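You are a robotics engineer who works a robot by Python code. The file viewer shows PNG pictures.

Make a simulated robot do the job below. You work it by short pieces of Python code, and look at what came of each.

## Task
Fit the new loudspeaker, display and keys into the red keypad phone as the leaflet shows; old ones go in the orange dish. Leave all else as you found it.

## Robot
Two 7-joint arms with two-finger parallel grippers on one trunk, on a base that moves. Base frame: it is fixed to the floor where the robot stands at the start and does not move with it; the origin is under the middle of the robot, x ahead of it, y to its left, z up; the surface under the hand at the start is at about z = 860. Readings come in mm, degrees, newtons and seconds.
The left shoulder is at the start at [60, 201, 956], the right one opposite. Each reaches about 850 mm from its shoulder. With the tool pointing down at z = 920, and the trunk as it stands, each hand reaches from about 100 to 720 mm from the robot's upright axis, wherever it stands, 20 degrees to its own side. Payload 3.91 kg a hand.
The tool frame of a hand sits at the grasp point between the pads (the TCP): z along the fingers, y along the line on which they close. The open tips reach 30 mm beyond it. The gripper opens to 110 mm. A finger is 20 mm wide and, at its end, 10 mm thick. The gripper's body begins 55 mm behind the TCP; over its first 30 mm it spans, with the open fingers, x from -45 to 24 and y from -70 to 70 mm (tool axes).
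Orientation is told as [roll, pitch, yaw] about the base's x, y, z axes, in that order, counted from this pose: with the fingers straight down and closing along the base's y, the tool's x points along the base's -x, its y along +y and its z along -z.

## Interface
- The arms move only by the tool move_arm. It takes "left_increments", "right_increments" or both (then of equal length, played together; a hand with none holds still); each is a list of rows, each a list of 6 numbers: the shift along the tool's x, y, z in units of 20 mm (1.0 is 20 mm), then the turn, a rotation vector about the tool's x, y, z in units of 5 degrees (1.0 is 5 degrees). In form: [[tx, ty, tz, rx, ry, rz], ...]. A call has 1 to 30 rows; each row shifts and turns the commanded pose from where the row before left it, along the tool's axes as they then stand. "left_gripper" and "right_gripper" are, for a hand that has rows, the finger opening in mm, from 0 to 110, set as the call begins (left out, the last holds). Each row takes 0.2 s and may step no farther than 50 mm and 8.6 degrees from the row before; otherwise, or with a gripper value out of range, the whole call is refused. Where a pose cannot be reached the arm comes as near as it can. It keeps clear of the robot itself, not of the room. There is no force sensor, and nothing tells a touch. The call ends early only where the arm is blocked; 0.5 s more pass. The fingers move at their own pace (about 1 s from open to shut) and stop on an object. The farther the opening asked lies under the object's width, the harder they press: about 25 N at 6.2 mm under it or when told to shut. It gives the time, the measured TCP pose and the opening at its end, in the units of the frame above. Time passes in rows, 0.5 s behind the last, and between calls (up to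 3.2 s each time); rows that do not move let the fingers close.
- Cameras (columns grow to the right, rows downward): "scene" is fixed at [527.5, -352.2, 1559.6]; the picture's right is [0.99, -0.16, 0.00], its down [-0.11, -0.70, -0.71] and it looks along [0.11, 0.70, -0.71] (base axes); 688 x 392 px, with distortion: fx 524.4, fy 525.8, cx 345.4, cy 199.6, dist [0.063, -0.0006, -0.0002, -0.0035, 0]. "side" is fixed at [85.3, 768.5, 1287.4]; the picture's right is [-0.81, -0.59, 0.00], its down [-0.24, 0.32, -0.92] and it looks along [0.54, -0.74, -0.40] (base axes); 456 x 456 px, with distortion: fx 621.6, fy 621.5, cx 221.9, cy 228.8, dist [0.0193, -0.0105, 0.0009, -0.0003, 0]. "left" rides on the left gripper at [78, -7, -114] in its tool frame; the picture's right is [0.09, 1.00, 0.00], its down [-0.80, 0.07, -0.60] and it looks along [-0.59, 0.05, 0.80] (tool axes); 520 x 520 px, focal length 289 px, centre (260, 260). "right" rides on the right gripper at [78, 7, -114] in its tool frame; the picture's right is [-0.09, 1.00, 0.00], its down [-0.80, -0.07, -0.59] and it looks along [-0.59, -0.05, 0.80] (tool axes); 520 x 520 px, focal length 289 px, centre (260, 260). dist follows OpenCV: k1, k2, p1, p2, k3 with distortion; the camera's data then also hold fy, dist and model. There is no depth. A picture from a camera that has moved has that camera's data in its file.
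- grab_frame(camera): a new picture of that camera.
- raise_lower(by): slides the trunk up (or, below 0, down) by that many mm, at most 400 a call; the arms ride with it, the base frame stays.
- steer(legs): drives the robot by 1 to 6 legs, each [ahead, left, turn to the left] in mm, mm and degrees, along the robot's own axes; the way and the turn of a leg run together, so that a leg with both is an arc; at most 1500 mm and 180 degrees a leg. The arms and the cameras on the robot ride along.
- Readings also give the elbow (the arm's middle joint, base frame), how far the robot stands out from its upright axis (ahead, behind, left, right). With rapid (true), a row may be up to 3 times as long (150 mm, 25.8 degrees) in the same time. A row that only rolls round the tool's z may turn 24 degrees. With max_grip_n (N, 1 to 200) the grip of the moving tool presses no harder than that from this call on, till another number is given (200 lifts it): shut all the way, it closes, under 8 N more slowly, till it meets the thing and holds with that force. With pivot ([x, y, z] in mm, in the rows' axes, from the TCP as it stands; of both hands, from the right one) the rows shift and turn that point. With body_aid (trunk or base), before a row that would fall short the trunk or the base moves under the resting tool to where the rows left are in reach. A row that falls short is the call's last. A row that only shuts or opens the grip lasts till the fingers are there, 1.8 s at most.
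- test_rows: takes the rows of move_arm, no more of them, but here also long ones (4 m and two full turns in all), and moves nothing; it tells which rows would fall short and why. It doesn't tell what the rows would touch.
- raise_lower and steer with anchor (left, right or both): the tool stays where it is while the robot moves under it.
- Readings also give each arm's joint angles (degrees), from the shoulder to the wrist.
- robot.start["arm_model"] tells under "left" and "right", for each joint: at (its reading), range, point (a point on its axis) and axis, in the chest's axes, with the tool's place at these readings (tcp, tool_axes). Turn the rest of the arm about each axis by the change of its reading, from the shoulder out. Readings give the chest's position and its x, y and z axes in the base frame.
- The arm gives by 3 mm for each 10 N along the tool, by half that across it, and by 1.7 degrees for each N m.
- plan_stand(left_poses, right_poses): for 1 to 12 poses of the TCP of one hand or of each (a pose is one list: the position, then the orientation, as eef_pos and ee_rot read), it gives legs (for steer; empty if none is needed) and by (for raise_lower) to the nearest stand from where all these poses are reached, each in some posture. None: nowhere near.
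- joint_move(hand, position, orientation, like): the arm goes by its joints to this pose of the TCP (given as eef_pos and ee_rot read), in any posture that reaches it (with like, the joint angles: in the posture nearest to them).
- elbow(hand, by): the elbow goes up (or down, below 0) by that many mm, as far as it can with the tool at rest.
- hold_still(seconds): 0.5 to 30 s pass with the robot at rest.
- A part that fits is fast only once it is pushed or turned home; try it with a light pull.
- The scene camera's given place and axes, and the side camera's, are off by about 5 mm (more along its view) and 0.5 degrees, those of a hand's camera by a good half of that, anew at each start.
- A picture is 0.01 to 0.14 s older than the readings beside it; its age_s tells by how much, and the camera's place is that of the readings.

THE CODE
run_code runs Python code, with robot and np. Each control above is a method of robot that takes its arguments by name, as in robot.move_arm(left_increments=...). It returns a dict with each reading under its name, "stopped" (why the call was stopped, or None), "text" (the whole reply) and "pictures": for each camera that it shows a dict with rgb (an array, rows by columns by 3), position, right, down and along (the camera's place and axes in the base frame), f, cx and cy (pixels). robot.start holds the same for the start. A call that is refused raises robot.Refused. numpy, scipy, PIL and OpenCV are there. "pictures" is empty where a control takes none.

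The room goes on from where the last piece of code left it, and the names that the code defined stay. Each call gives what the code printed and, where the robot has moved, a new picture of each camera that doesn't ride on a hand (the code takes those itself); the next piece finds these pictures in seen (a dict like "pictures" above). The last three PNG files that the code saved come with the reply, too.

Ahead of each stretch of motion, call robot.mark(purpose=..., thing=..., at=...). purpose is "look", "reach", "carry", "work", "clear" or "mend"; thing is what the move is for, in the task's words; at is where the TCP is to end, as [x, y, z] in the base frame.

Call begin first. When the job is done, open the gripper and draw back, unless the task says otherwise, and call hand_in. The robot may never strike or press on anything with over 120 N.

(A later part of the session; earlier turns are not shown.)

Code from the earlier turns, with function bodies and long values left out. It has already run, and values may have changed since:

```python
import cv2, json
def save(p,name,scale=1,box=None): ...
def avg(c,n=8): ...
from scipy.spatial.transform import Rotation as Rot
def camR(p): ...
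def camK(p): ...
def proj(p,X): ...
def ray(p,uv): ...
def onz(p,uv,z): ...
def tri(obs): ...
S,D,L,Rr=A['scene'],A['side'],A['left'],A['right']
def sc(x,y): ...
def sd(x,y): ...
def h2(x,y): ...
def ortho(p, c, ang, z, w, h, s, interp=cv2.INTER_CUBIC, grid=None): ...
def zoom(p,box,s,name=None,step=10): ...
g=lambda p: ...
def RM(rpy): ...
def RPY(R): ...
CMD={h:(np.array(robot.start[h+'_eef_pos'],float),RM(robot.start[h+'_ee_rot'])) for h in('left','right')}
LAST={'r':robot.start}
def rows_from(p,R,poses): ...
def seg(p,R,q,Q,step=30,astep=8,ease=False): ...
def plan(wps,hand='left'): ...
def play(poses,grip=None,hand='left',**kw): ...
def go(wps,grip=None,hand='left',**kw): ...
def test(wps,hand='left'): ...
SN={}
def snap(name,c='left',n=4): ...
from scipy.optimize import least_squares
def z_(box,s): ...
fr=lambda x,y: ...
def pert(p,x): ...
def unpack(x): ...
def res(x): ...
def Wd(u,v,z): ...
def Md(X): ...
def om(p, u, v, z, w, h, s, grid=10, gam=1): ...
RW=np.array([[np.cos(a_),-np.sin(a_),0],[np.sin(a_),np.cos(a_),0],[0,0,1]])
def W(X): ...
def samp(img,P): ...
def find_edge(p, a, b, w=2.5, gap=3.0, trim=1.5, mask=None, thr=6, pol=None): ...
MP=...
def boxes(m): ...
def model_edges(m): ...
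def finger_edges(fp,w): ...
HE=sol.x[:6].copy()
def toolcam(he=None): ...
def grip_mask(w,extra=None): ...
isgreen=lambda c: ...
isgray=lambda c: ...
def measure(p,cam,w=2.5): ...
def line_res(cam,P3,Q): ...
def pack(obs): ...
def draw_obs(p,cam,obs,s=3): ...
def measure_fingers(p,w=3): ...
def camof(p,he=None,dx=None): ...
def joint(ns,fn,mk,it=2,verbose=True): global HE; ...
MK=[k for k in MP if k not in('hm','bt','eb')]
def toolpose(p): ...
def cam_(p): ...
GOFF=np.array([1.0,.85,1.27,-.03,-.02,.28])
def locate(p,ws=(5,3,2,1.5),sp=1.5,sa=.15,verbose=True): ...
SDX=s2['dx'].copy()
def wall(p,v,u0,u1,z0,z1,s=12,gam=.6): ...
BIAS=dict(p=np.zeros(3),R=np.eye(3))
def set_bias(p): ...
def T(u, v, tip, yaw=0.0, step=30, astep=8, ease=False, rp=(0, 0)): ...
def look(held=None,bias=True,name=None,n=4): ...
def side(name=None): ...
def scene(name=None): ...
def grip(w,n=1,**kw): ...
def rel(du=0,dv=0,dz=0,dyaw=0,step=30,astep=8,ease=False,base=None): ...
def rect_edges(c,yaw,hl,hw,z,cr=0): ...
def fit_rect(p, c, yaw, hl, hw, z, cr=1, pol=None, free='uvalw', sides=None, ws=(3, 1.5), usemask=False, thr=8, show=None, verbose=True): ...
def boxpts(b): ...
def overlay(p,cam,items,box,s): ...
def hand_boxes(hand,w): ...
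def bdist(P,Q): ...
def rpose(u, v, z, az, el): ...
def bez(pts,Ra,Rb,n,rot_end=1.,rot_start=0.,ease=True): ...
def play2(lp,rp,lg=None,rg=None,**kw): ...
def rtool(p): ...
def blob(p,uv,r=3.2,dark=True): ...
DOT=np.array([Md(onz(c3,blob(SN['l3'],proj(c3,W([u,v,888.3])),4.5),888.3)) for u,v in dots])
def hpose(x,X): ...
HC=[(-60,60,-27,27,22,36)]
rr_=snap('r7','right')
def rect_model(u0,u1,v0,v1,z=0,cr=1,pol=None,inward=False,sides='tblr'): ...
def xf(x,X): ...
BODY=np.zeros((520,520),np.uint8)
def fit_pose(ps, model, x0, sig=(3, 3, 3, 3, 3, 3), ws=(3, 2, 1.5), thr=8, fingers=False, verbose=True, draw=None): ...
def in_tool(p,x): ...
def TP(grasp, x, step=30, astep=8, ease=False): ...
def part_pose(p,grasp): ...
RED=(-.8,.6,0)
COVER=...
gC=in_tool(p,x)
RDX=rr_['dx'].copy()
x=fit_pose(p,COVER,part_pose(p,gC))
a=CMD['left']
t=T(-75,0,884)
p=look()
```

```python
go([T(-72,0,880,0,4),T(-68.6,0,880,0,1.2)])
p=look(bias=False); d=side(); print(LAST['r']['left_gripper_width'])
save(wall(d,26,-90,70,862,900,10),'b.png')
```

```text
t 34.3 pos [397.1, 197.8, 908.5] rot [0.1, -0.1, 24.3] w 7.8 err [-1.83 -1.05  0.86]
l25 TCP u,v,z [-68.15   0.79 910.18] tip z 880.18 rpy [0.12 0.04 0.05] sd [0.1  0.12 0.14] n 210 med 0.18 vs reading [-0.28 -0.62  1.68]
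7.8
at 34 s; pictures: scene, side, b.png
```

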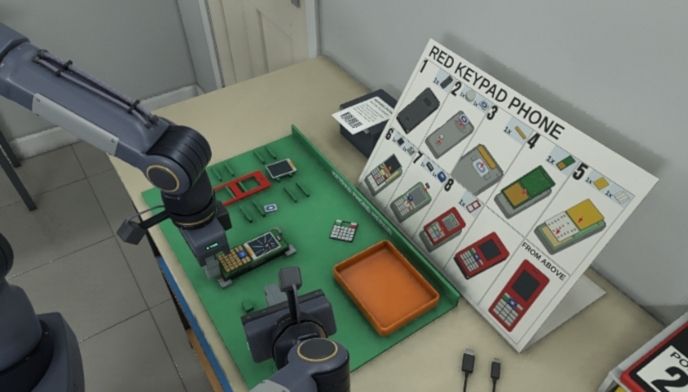

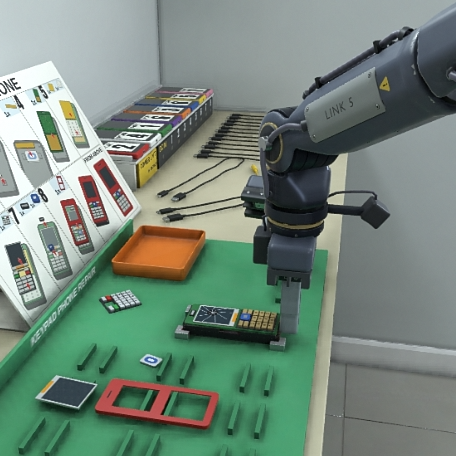

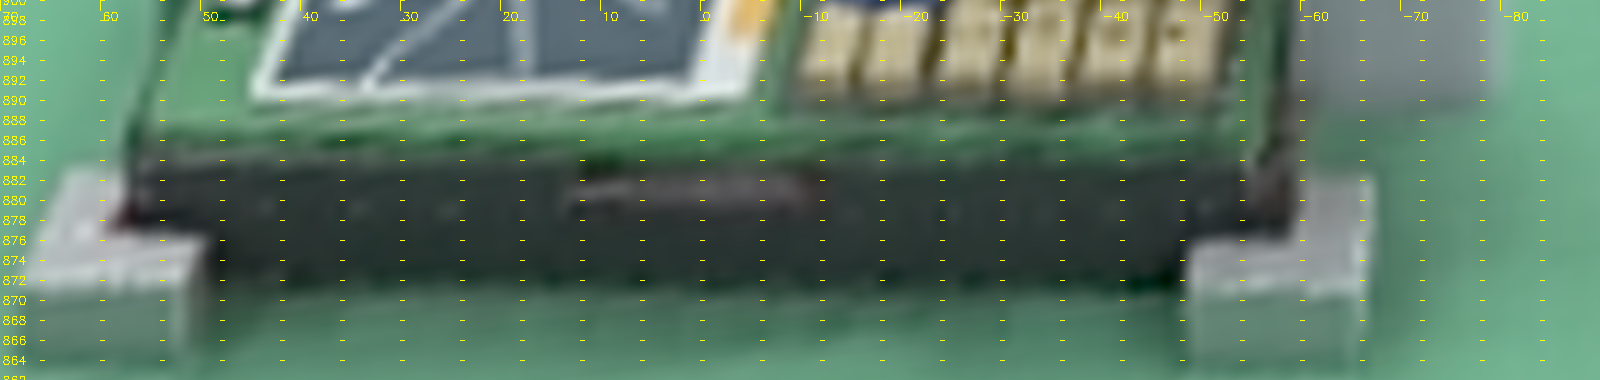

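```python
robot.mark(purpose='reach',thing='old keys and blue centre key',at=[float(x) for x in W([-20,0,930])])
a=CMD['left']; t=T(-20,0,905)
b=rel(-3,0,0)
play([b[:2]])
play(bez([b[0],b[0]+[0,0,28],t[0]+RW@[-25,0,6],t[0]],a[1],t[1],6),grip=52)
p=look(n=8); d=side(); rr_=snap('r8','right',8); rr_['dx']=RDX.copy(); locate(rr_,(3,2,1.5),2.5,.3)
save(np.hstack([om(camof(p),0,0,886,64,130,10,5,.7),om(cam_(rr_),0,0,886,64,130,10,5,.7)]),'a.png'); zoom(g(p),(200,110,325,305),8,'b.png')
save(np.vstack([wall(rr_,-26,-65,65,872,900,14),wall(d,26,-65,65,872,900,14)]),'c.png')
```

```text
t 34.7 pos [395.7, 196.7, 908.1] rot [0.1, -0.2, 24.4] w 7.8 err [-0.48 -0.93  0.46]
t 36.3 pos [441.5, 216.8, 933.3] rot [0.0, -0.3, 24.4] w 52.0 err [-1.84 -1.78  0.66]
l26 TCP u,v,z [-19.16   0.54 934.49] tip z 904.49 rpy [-0.02 -0.16  0.09] sd [0.08 0.08 0.1 ] n 301 med 0.17 vs reading [ 0.42 -0.21  1.19]
  bias [-1.99 -1.09  1.85] [ 0.04  0.09 -0.27]
[-1.51  0.43  4.66 -0.02 -0.59  0.08] 142 0.141451663617302
at 36 s; pictures: scene, side, a.png, b.png, c.png
```

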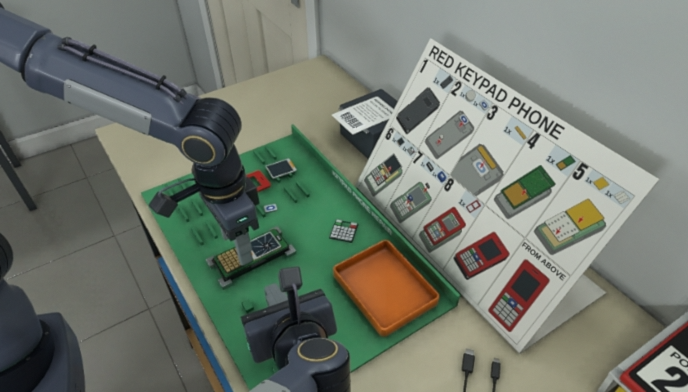

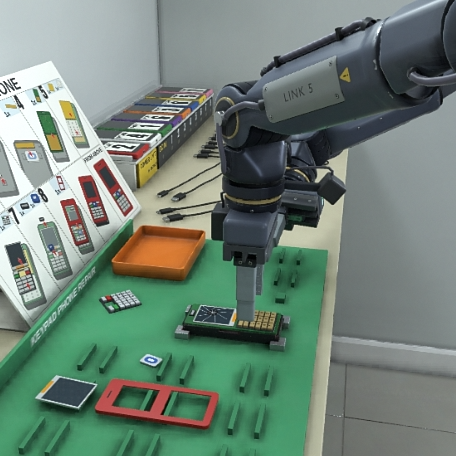

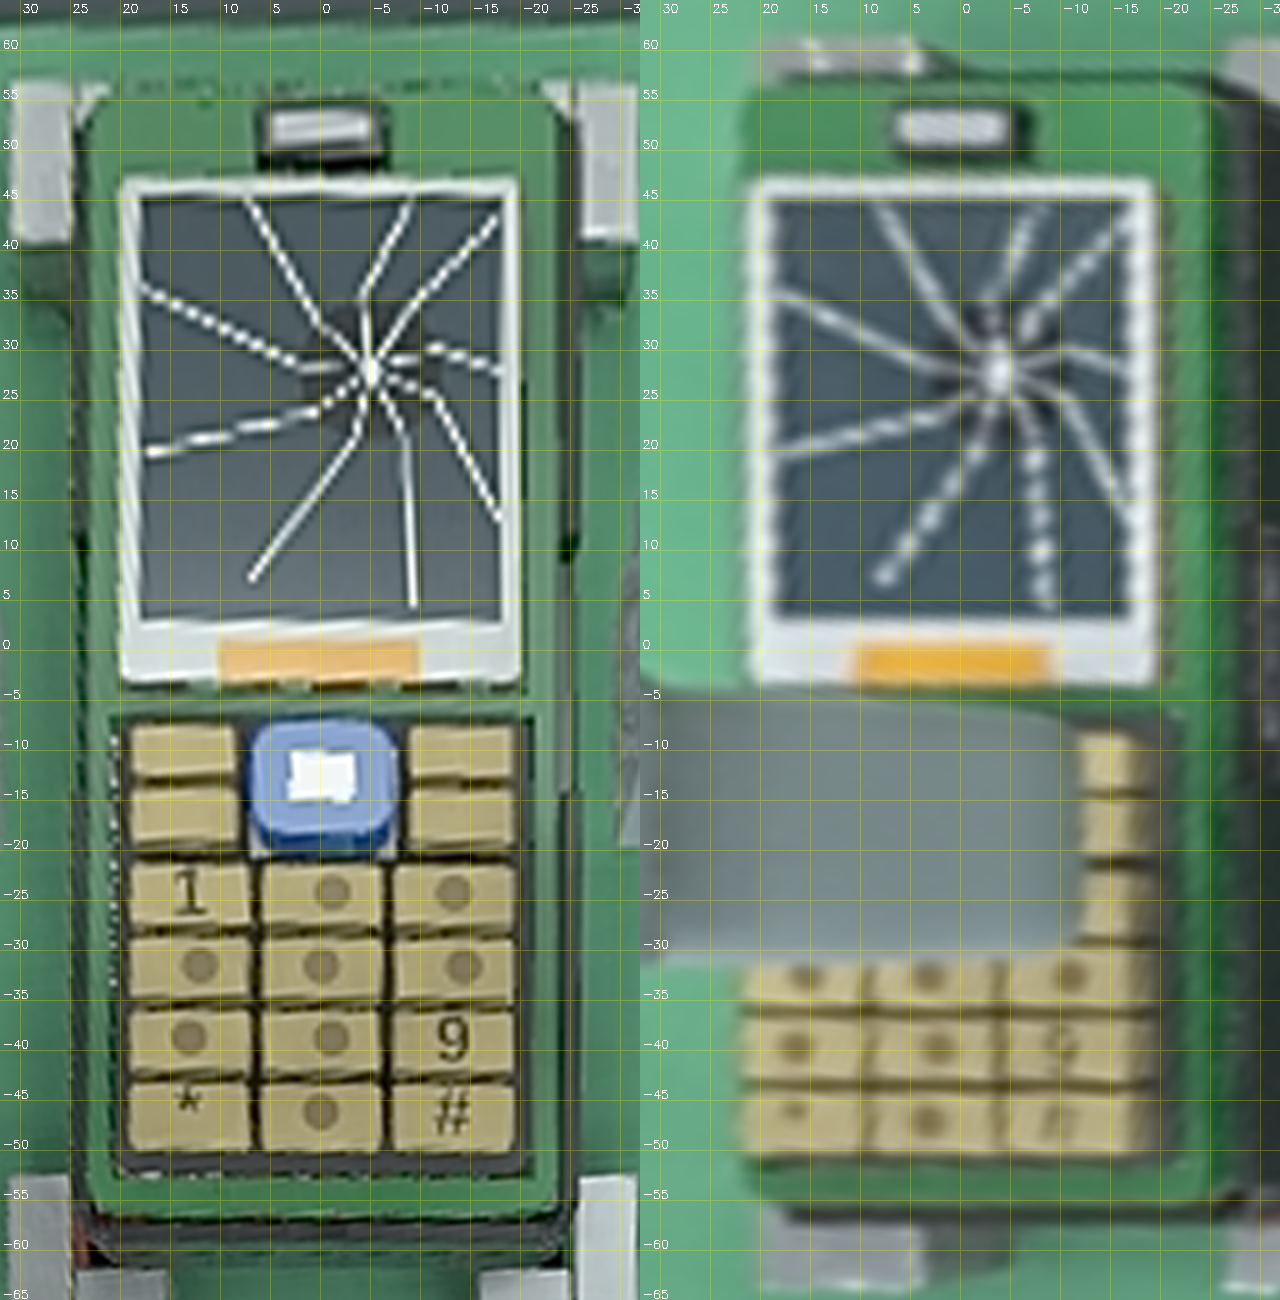

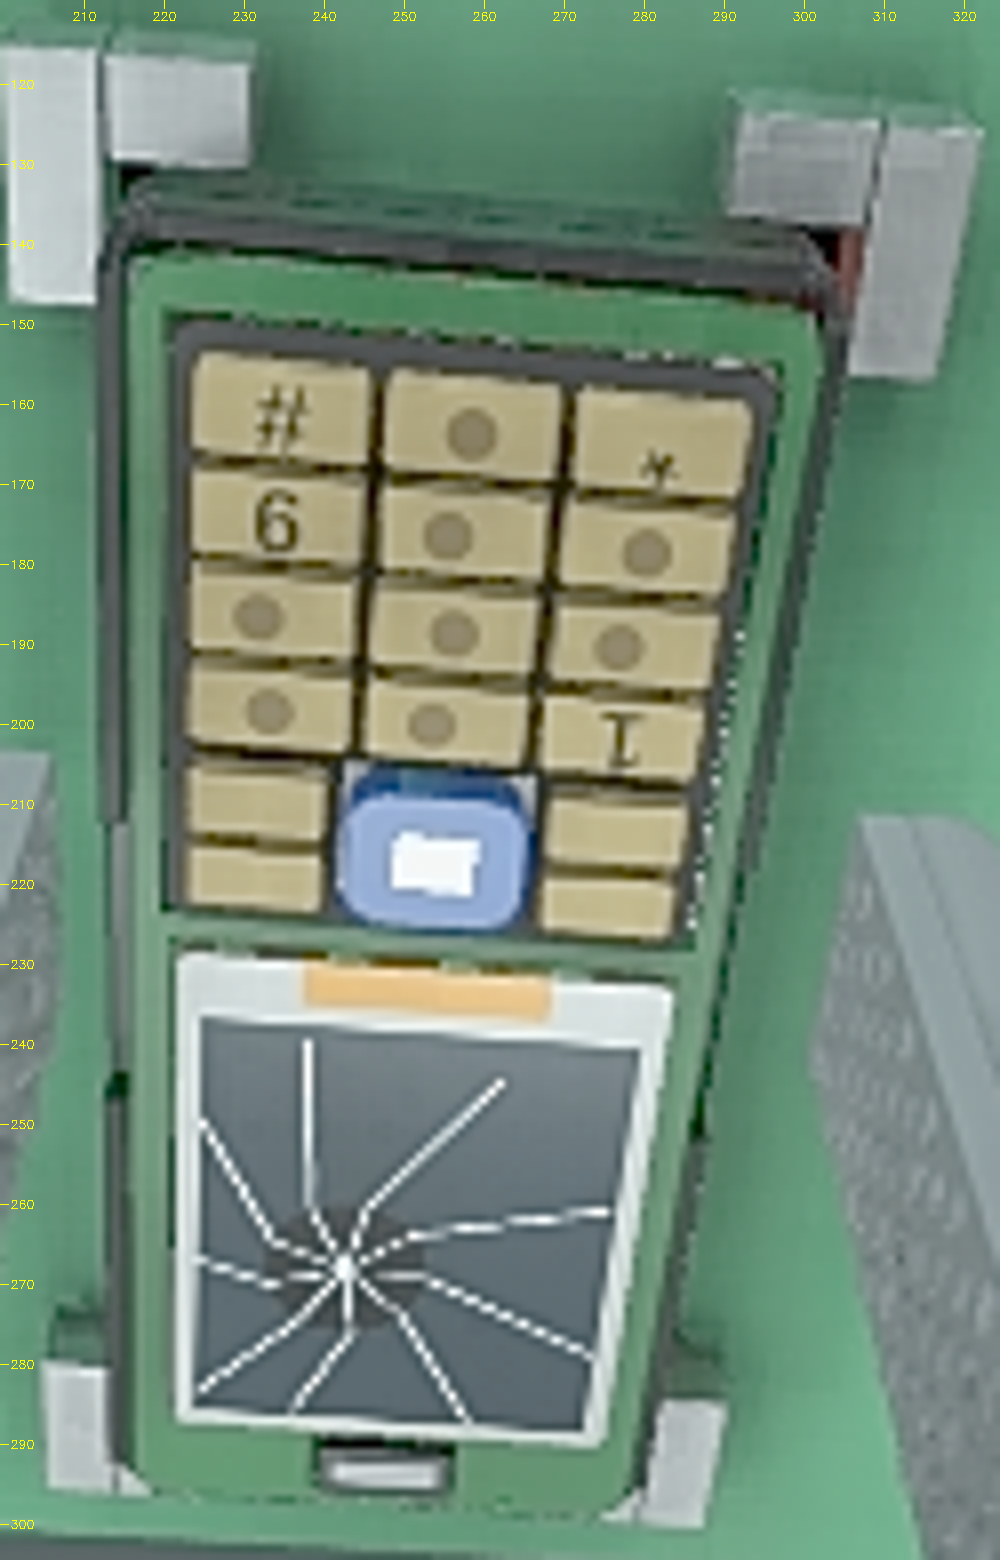

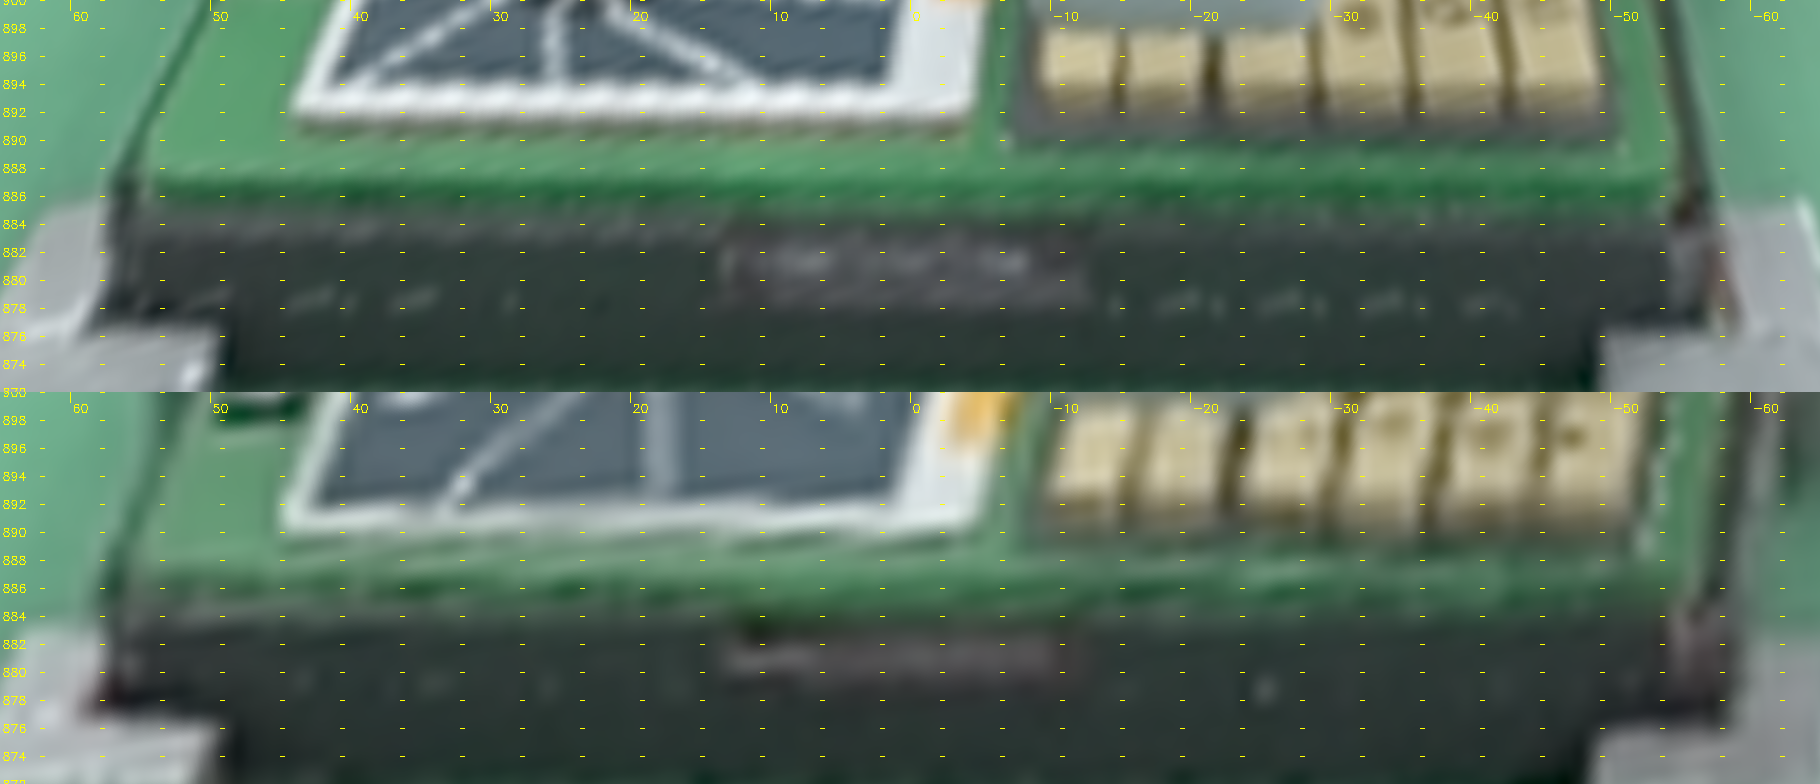

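```python
old=HE.copy()
SN['l21']['held']=[(-60,60,-27,27,22,36)]
joint(['l0','l1','l2','l3','l23','l24','l26'],['l0','l1','l2','l23','l24','l25','l26'],MK,2)
print(HE-old)
def fit_rect2(ps,c,yaw,hl,hw,z,cr=1,pol=None,free='uvalwz',sides=None,ws=(2,1.5),thr=8,fingers=True):
    x=dict(u=c[0],v=c[1],a=yaw,l=hl,w=hw,z=z); E=lambda x:rect_edges((x['u'],x['v']),x['a'],x['l'],x['w'],x['z'],cr)
    for w in ws:
        O_=[]
        for i,p in enumerate(ps):
            cam=cam_(p); obs=[]; mask=(grip_mask(float(p['gripper_width'])) if fingers else BODY) if p['cam']=='left' else None
            for n,(A_,B_,nn) in E(x).items():
                if sides and n[0] not in sides[i]: continue
                a,b=proj(cam,W([A_,B_])); mid=(A_+B_)/2; o=proj(cam,W(mid+nn*.5))-proj(cam,W(mid)); d=b-a
                if d[0]*o[1]-d[1]*o[0]<0: a,b=b,a
                obs+=[(n,q,min(1,G/25)) for q,G,ci,co in find_edge(p,a,b,w,gap=1.5,trim=.3,mask=mask,pol=pol,thr=thr)]
            if obs: O_.append((cam,)+pack(obs))
        x0=np.array([x[k] for k in free])
        def rr(y,raw=False):
            EE=E(dict(x,**dict(zip(free,y)))); q=[line_res(cam,W([EE[k][:2] for k in e]),Q)*(1 if raw else wt/.3) for cam,e,Q,wt in O_]
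            if raw: return q
            q=np.concatenate(q); return np.r_[np.sign(q)*np.sqrt(np.log1p(q*q)),(y-x0)/3]
        s=least_squares(rr,x0); x.update(zip(free,s.x))
    print('rect',{k:round(float(v),2) for k,v in x.items()},[(len(r),round(float(np.median(abs(r))),2)) for r in rr(s.x,True)]); return x
for n in('r7','r8'): locate(SN[n],(2,1.5),2.5,.3,False)
locate(d,(2,1.5),2.5,.3); DDX=d['dx'].copy()
p=SN['l26']; locate(p)
print('screen'); fit_rect2([p,rr_,d],(23.5,-.1),0,21.2,18.1,886.7,1,(.6,.6,.6))
print('display'); fit_rect2([p,rr_,d],(21.3,-.1),0,25,20,886.7,1,(-.6,-.4,-.6))
ps=[SN[n] for n in('l0','l1','l2','l3')]
print('blue'); fit_rect2(ps,(-15.4,0),0,6,7.3,888.8,3,(-.4,-.5,-.8),ws=(1.5,1.2))
print('white'); fit_rect2(ps,(-15.4,0),0,2.4,3,889.2,.3,(-.8,-.6,0),ws=(1.5,1.2))
for k in range(4): 
    print(Md(tri([(camof(q),blob(q,proj(camof(q),W(DOT[k])),{'l0':2.3,'l1':3,'l2':3.6,'l3':4.5}[n])) for n,q in zip(('l0','l1','l2','l3'),ps)])[0]))
save(np.hstack([om(camof(q),-17,0,888.3,30,26,14,5,.7) for q in ps]),'a.png')
zoom(g(SN['r7']),(205,100,260,150),22,'b.png')
```

```text
HE [ 1.74 -1.85  1.87 -0.17 -0.22 -0.44] +- [0.28 0.32 0.24 0.11 0.1  0.08] {'dl': np.float64(0.8404555523238708), 'hx': np.float64(9.85254685333733)} G [ 0.7   0.54  1.77 -0.04 -0.02  0.25]
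{'A': 66.25, 'B': 33.28, 'bl': 16.61, 'hr': 875.08, 'rw': 4.72, 'rl': 43.51, 'sp': 25.99, 'u0': -44.4, 'u1': 47.54, 'u2': 139.6, 'v0': 94.87, 'v1': 159.76, 'v2': 224.59, 'ur': -47.91, 'spr': 23.91, 'vr0': -146.45, 'vr1': -214.0, 'ub': -47.93, 'vb': -85.1, 'bw': 11.65, 'bh': 16.41, 'hk': 874.96}
[(380, 0.05), (450, 0.16), (364, 0.16), (274, 0.17), (434, 0.2), (211, 0.18), (306, 0.15), (46, 0.12), (44, 0.1), (44, 0.13), (42, 0.09), (38, 0.21), (39, 0.22), (42, 0.13)]
[ 0.05 -0.12  1.02 -0.03  0.03 -0.02]
[-0.49 -2.96  2.38 -0.09 -0.43 -0.05] 219 0.07503560642397045
TCP u,v,z [-19.47   0.51 935.36] tip z 905.36 rpy [-0.01 -0.15  0.13] sd [0.08 0.08 0.09] n 306 med 0.16 vs reading [ 0.11 -0.24  2.06]
screen
rect {'u': 23.84, 'v': 0.06, 'a': -0.04, 'l': 21.07, 'w': 17.85, 'z': 886.67} [(124, 0.2), (101, 0.17), (59, 0.15)]
display
rect {'u': 21.86, 'v': 0.1, 'a': 0.09, 'l': 25.16, 'w': 20.03, 'z': 886.56} [(145, 0.17), (119, 0.16), (67, 0.43)]
blue
rect {'u': -15.22, 'v': -0.2, 'a': 0.2, 'l': 5.43, 'w': 7.0, 'z': 888.57} [(18, 0.19), (23, 0.14), (29, 0.15)]
white
rect {'u': -15.11, 'v': -0.1, 'a': 1.02, 'l': 2.26, 'w': 3.06, 'z': 888.83} [(14, 0.11), (16, 0.09), (20, 0.13)]
[-47.9   -0.03 888.51]
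[-40.66  12.97 888.5 ]
[-33.48 -14.05 888.39]
[-26.3  -13.04 888.49]
at 36 s; pictures: a.png, b.png
```

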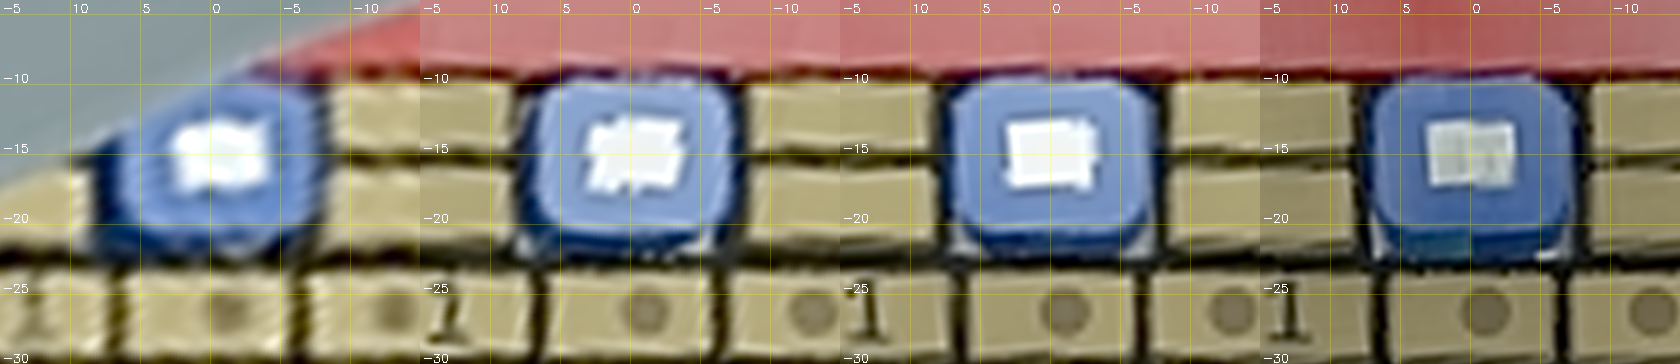

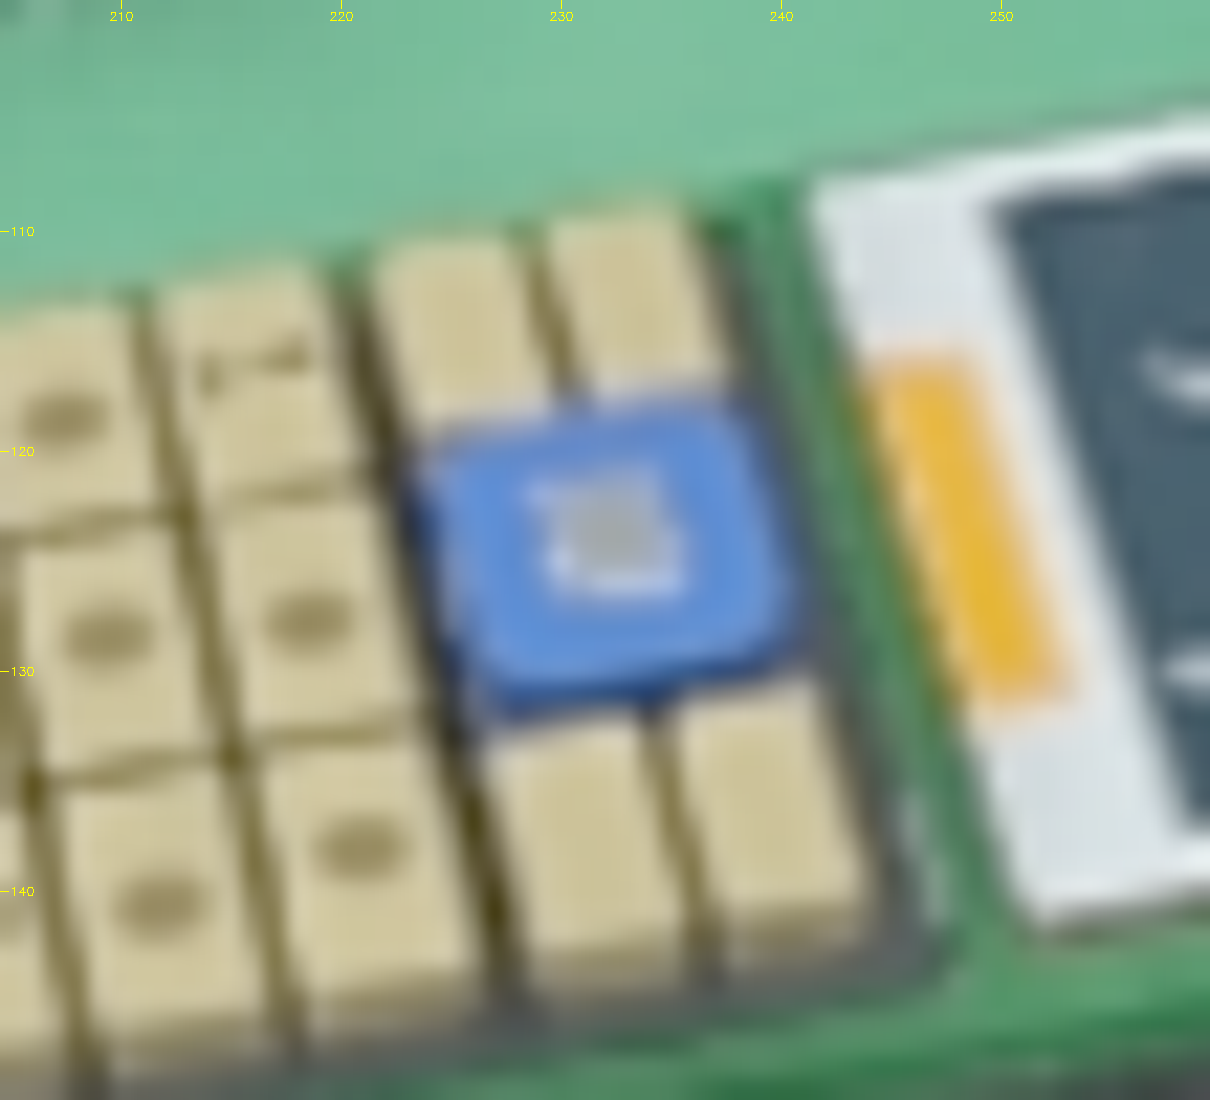

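```python
set_bias(p)
print('keys top l3'); locate(SN['l3']); fit_rect2([SN['l3']],(-30.3,0),0,20.9,19,888.45,.5,(-.6,-.6,-.3),'uvalw',ws=(1.5,1.2),fingers=False)
print('keys top now'); fit_rect2([p],(-29.7,0),0,20.9,19,888.45,.5,(-.6,-.6,-.3),'uvalw',ws=(1.5,1.2))
print('base'); fit_rect2([p,SN['r8']],(-29.6,0),0,22.6,20.8,885.8,1.5,(0,1,0),'uvalwz',ws=(1.5,1.2))
print('board'); fit_rect2([p,SN['r8']],(.6,0),0,56.8,23.8,884.8,4,(0,-1,0),'uvalwz',ws=(2,1.2),sides=['lrb','trb'])
robot.mark(purpose='reach',thing='old keys',at=[float(x) for x in W([-31,0,916.5])])
go([T(-31,0,893,0,10),T(-31,0,887.5,0,4)],grip=47)
p=look(); save(om(camof(p),-10,0,886,80,110,10,5,.7),'a.png')
```

```text
bias [-2.29 -1.12  2.72] [ 0.06  0.1  -0.23]
keys top l3
TCP u,v,z [ -0.55   1.7  915.55] tip z 885.55 rpy [-0.17 -0.14  0.2 ] sd [0.06 0.06 0.09] n 275 med 0.17 vs reading [-0.75 -0.22  1.65]
rect {'u': -30.45, 'v': -0.04, 'a': -0.02, 'l': 20.49, 'w': 18.69, 'z': 888.45} [(198, 0.14)]
keys top now
rect {'u': -29.75, 'v': -0.22, 'a': -0.11, 'l': 20.87, 'w': 18.79, 'z': 888.45} [(165, 0.18)]
base
rect {'u': -28.98, 'v': -0.24, 'a': -0.71, 'l': 23.36, 'w': 21.23, 'z': 885.16} [(179, 0.21), (60, 0.24)]
board
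rect {'u': 0.36, 'v': -0.19, 'a': 0.07, 'l': 56.58, 'w': 23.49, 'z': 884.99} [(237, 0.17), (124, 0.13)]
t 37.3 pos [431.3, 211.9, 918.2] rot [0.0, -0.2, 24.3] w 47.5 err [-1.71 -1.53  3.42]
l27 TCP u,v,z [-31.04   0.54 919.  ] tip z 889.00 rpy [-0.   -0.07  0.11] sd [0.07 0.07 0.09] n 243 med 0.17 vs reading [-0.15  0.13  0.8 ]
  bias [-2.33 -0.58  4.22] [ 0.06  0.02 -0.12]
at 37 s; pictures: scene, side, a.png
```

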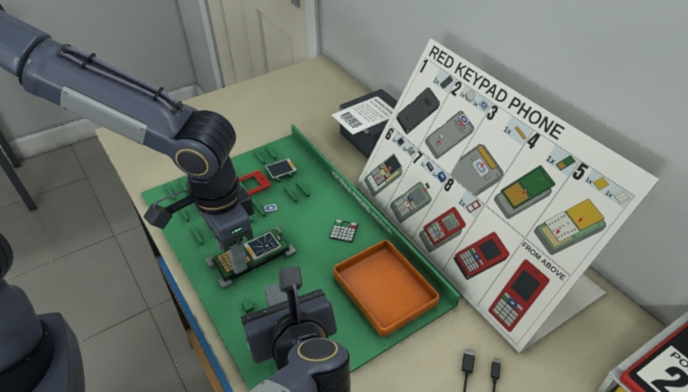

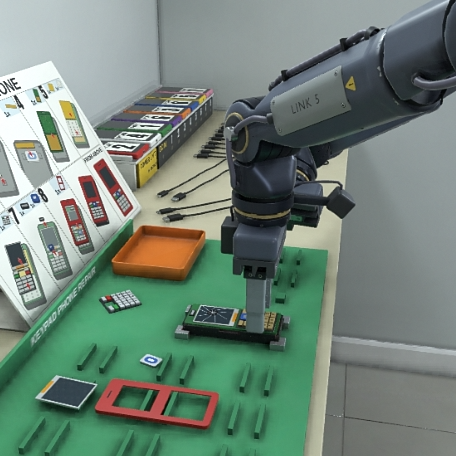

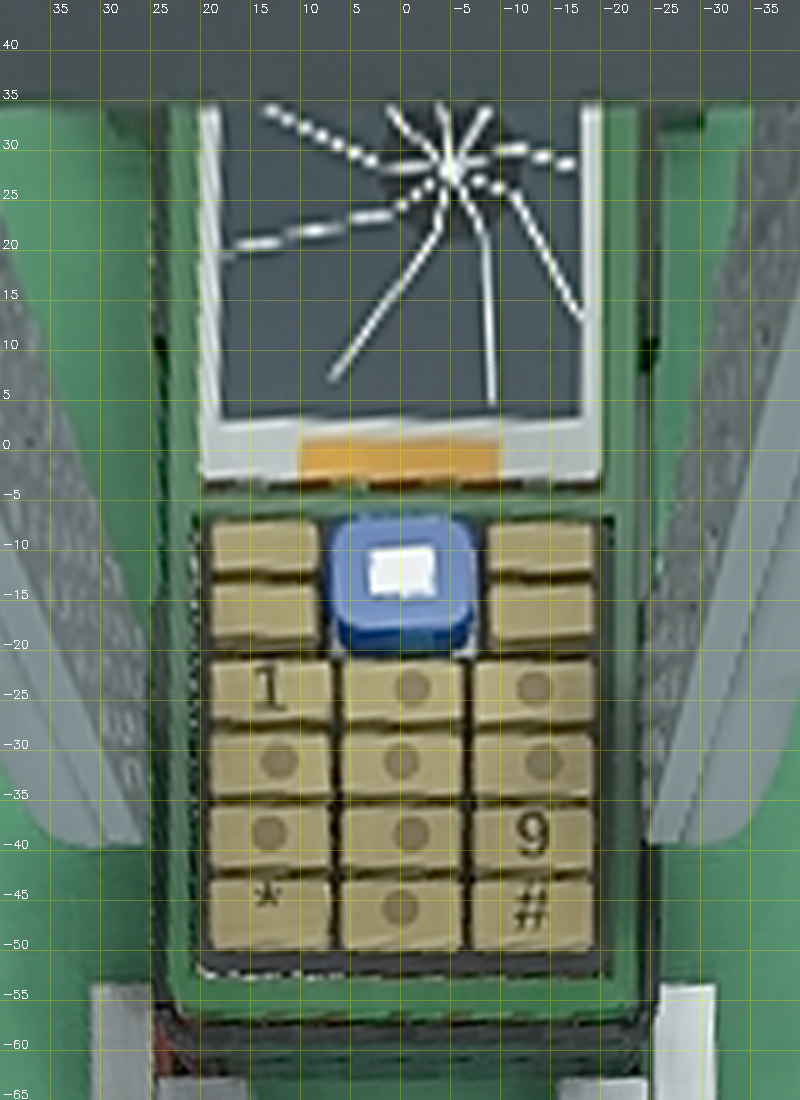

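```python
BIAS['p'][2]-=.35
go([T(-31,-.15,886.8,0,4)])
p=look()
if 886.2<p['m'][0][2]-30<887.5:
    grip(0,max_grip_n=12); pa=look(bias=False); save(om(camof(pa),-10,0,886,80,110,10,5,.7),'a.png')
```

```text
t 37.7 pos [430.8, 211.4, 914.1] rot [0.0, -0.1, 24.3] w 47.5 err [-2.53 -1.41  1.17]
l28 TCP u,v,z [-30.64  -0.31 917.18] tip z 887.18 rpy [ 0.01 -0.04  0.1 ] sd [0.07 0.07 0.09] n 235 med 0.16 vs reading [ 0.91 -0.47  3.08]
  bias [-1.97 -0.73  4.25] [ 0.06 -0.02 -0.02]
t 38.9 pos [430.3, 211.7, 913.9] rot [0.0, 0.1, 23.9] w 37.3 err [-3.03 -1.11  0.97]
l29 TCP u,v,z [-30.86   0.2  916.94] tip z 886.94 rpy [ 0.02  0.17 -0.35] sd [0.07 0.07 0.09] n 240 med 0.17 vs reading [ 1.03 -0.44  3.04]
at 39 s; pictures: scene, side, a.png
```

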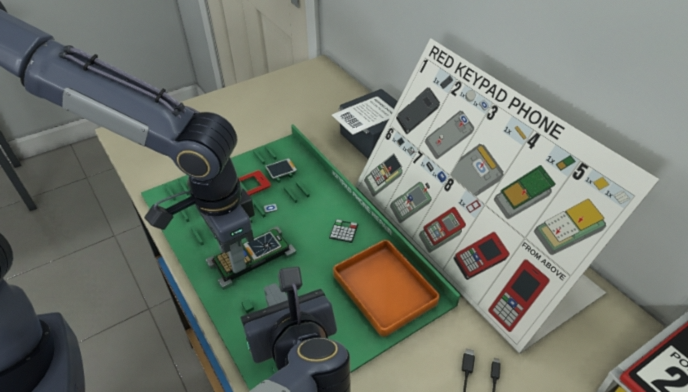

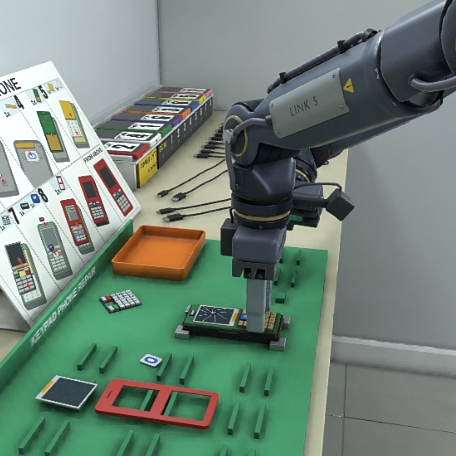

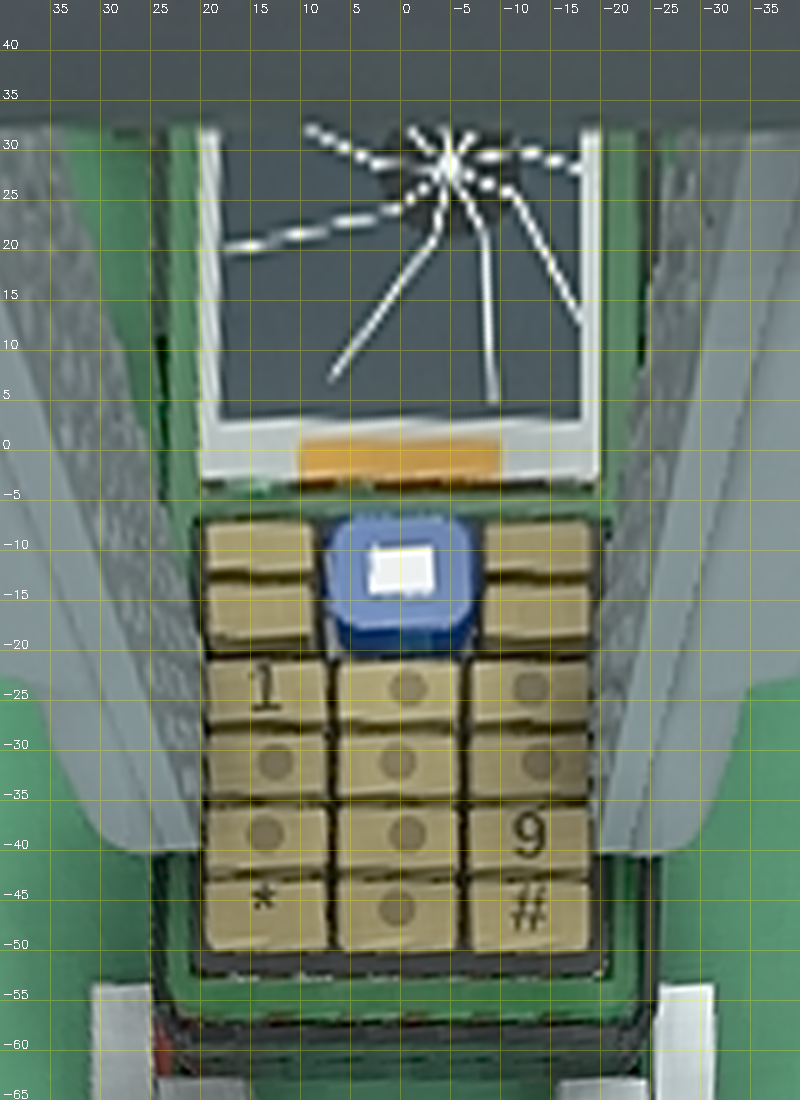

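```python
robot.mark(purpose='work',thing='old keys: lift them out',at=[float(x) for x in W([-31,0,923])])
go([rel(dz=6,step=1.5)])
HK=[(-26,24,-22,22,27,33)]
pb=look(held=HK); d=side(); rr_=snap('r9','right'); rr_['dx']=RDX.copy(); locate(rr_,(3,2,1.5),2.5,.3)
save(om(camof(pb),-10,0,886,80,110,9,5,.7),'a.png'); save(np.vstack([wall(rr_,-26,-65,65,868,906,13),wall(d,26,-65,65,868,906,13)]),'c.png')
```

```text
t 40.1 pos [431.1, 210.4, 920.7] rot [0.0, 0.1, 23.9] w 37.3 err [-2.23 -2.41  1.77]
l30 TCP u,v,z [-30.77  -0.24 922.58] tip z 892.58 rpy [ 0.03  0.19 -0.38] sd [0.07 0.08 0.09] n 266 med 0.17 vs reading [0.92 0.64 1.88]
  bias [-2.1  -0.66  3.66] [ 0.09  0.22 -0.5 ]
[-1.79  0.23  5.21 -0.03 -0.61  0.06] 136 0.14773521594533534
at 40 s; pictures: scene, side, a.png, c.png
```

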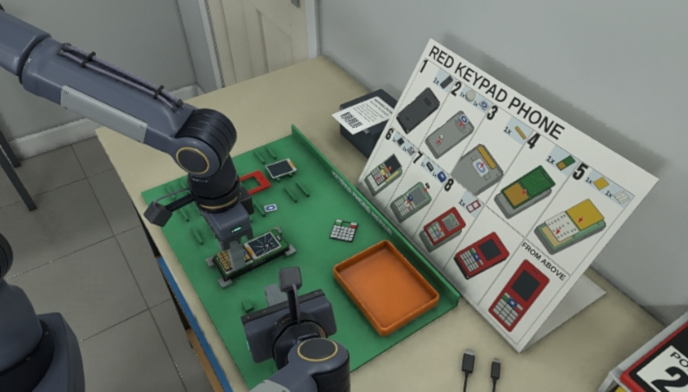

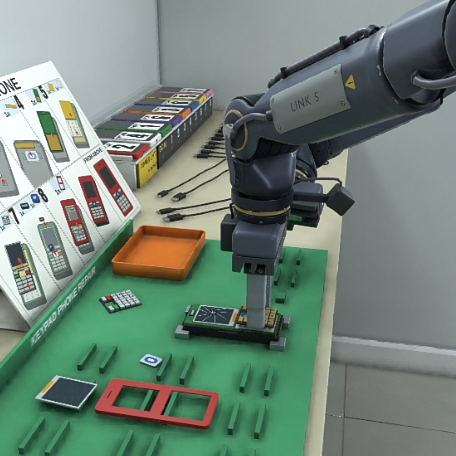

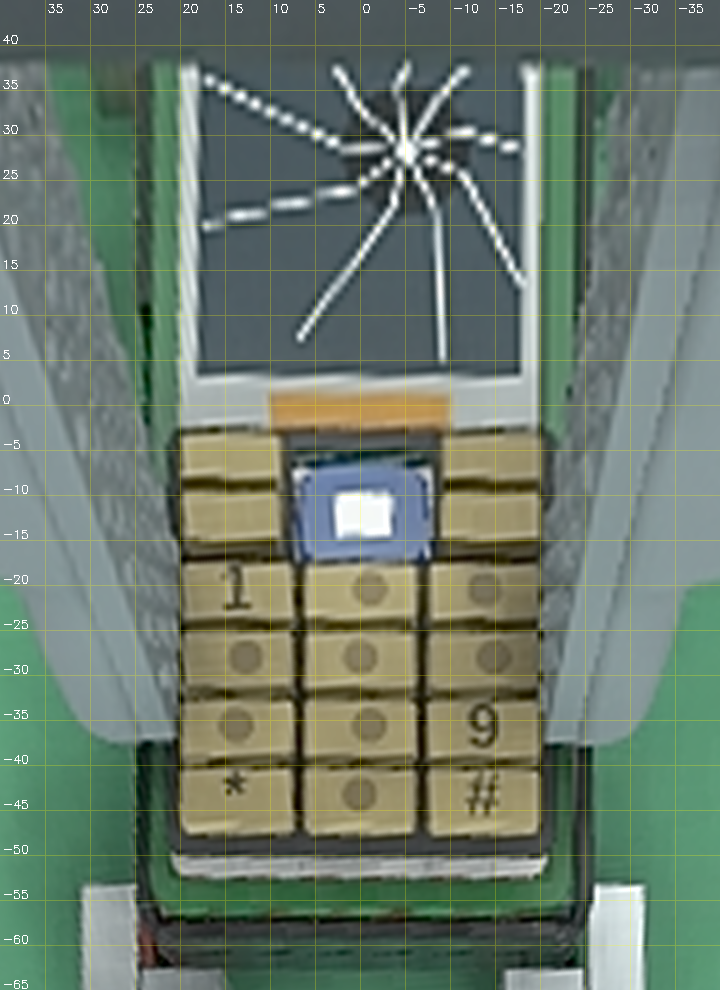

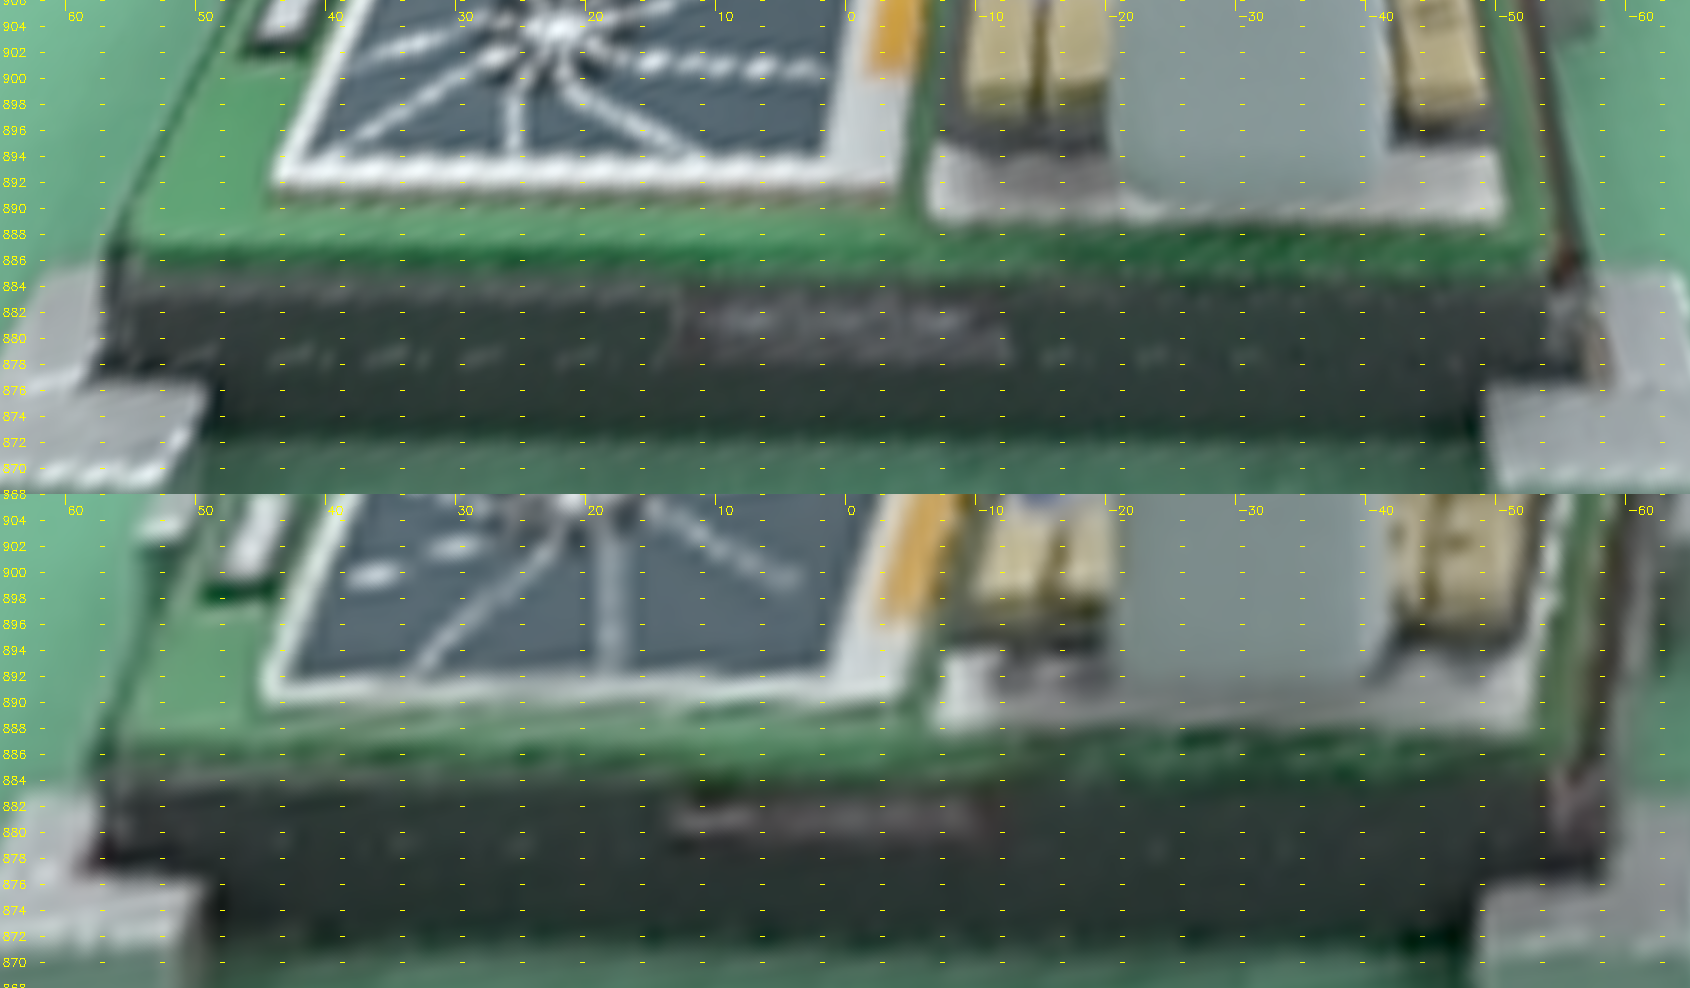

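```python
BM=np.array([-2.0,-0.9,3.4])
def shrink(rho): BIAS['p']=RW@(BM+rho*(RW.T@BIAS['p']-BM))
def arc(t,h=40,n=None,h2=None,up=None,**kw):
    a=CMD['left']; L_=np.linalg.norm(t[0]-a[0])+1.2*h; ang=np.linalg.norm(Rot.from_matrix(a[1].T@t[1]).as_rotvec(degrees=True))
    n=n or int(max(5,L_/24+1,ang/(5.6*(kw.get('rot_end',1)-kw.get('rot_start',0)))+1))
    return bez([a[0],a[0]+[0,0,h],t[0]+[0,0,h if h2 is None else h2],t[0]],a[1],t[1],n,**kw)
def check(ps,w=50):
    RB=[CMD['right'][0]+P_@CMD['right'][1].T for P_ in hand_boxes('right',0)]
    dmin=min(bdist(q+P_@R.T,b) for q,R in ps for P_ in hand_boxes('left',w) for b in RB)
    t=robot.test_rows(left_increments=rows_from(*CMD['left'],ps[:30]))['text']; print('gap to right hand %.0f;'%dmin,t); return dmin>20 and 'every row' in t
shrink(.3)
t=T(162,-192,898); ps=arc(t,45,h2=22)
ps2=seg(*t[:2],*T(162,-192,873.5)[:2],10,8,True)
if check(ps+ps2):
    robot.mark(purpose='carry',thing='old keys: into the orange dish',at=[float(x) for x in W([162,-192,903])])
    play(ps); p=snap('dish1'); rr_=snap('r10','right'); rr_['dx']=RDX.copy()
    save(g(p),'a.png',2.5,(0,0,520,330)); zoom(g(rr_),(165,85,350,195),9,'b.png')
    p['dx']=np.r_[camR(p)@GOFF[:3],camR(p)@GOFF[3:]]; save(om(camof(p),145,-176,891,170,140,6,10),'c.png')
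```

```text
gap to right hand 29; left hand would fall short: row 13 (row 13: joint 4 at its end (1 is at the shoulder); short by 5.0 mm and 0.0 degrees; another posture of the arm reaches the last pose; with body_aid the robot looks for a place from which the rows are in reach)
at 40 s; pictures: scene, side
```

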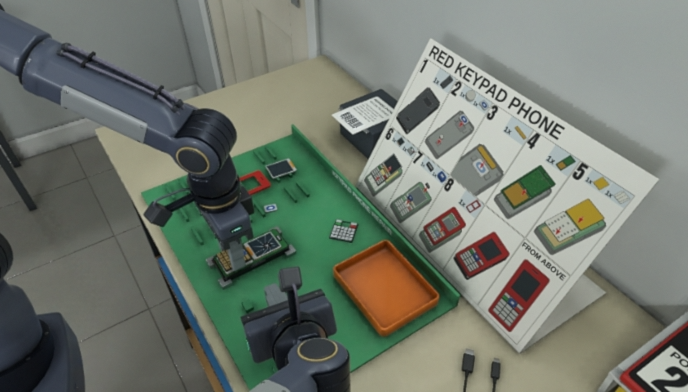

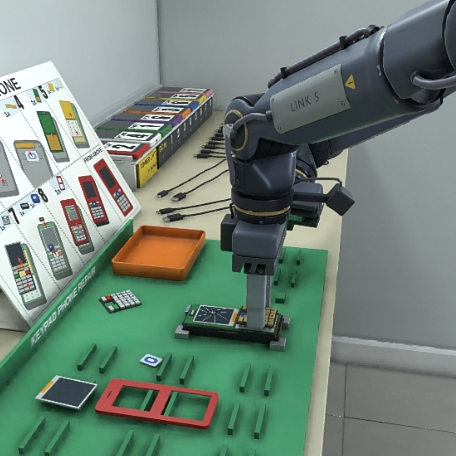

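```python
r7=SN['r7']; print('dish corner',Md(tri([(cam_(r7),(1292/3-.5,600/3-.5)),(pert(S,SDX),sc(925,793)),(cam_(SN['d26']),(186,268))])[0]))
def curve(ctrl,t,n=None,**kw):
    a=CMD['left']; pts=[a[0]]+[W(np.array(c,float)+[0,0,30])-BIAS['p'] for c in ctrl]+[t[0]]
    L_=sum(np.linalg.norm(pts[i+1]-pts[i]) for i in range(len(pts)-1))*.5+.5*np.linalg.norm(t[0]-a[0]); ang=np.linalg.norm(Rot.from_matrix(a[1].T@t[1]).as_rotvec(degrees=True))
    return bez(pts,a[1],t[1],n or int(max(5,L_/24+1,ang/(5.6*(kw.get('rot_end',1)-kw.get('rot_start',0)))+1)),**kw)
for yaw in(0,-10):
    t=T(128,-192,899,yaw); ps=curve([(-31,0,930),(120,-40,920),(135,-185,925)],t)
    ps2=seg(*t[:2],*T(128,-192,873.5,yaw)[:2],10,8,True); print(len(ps),check(ps+ps2))
```

```text
dish corner [  92.33 -109.51  890.95]
gap to right hand 22; every row is in reach
13 True
gap to right hand 22; every row is in reach
13 True
at 40 s; pictures: scene, side
```

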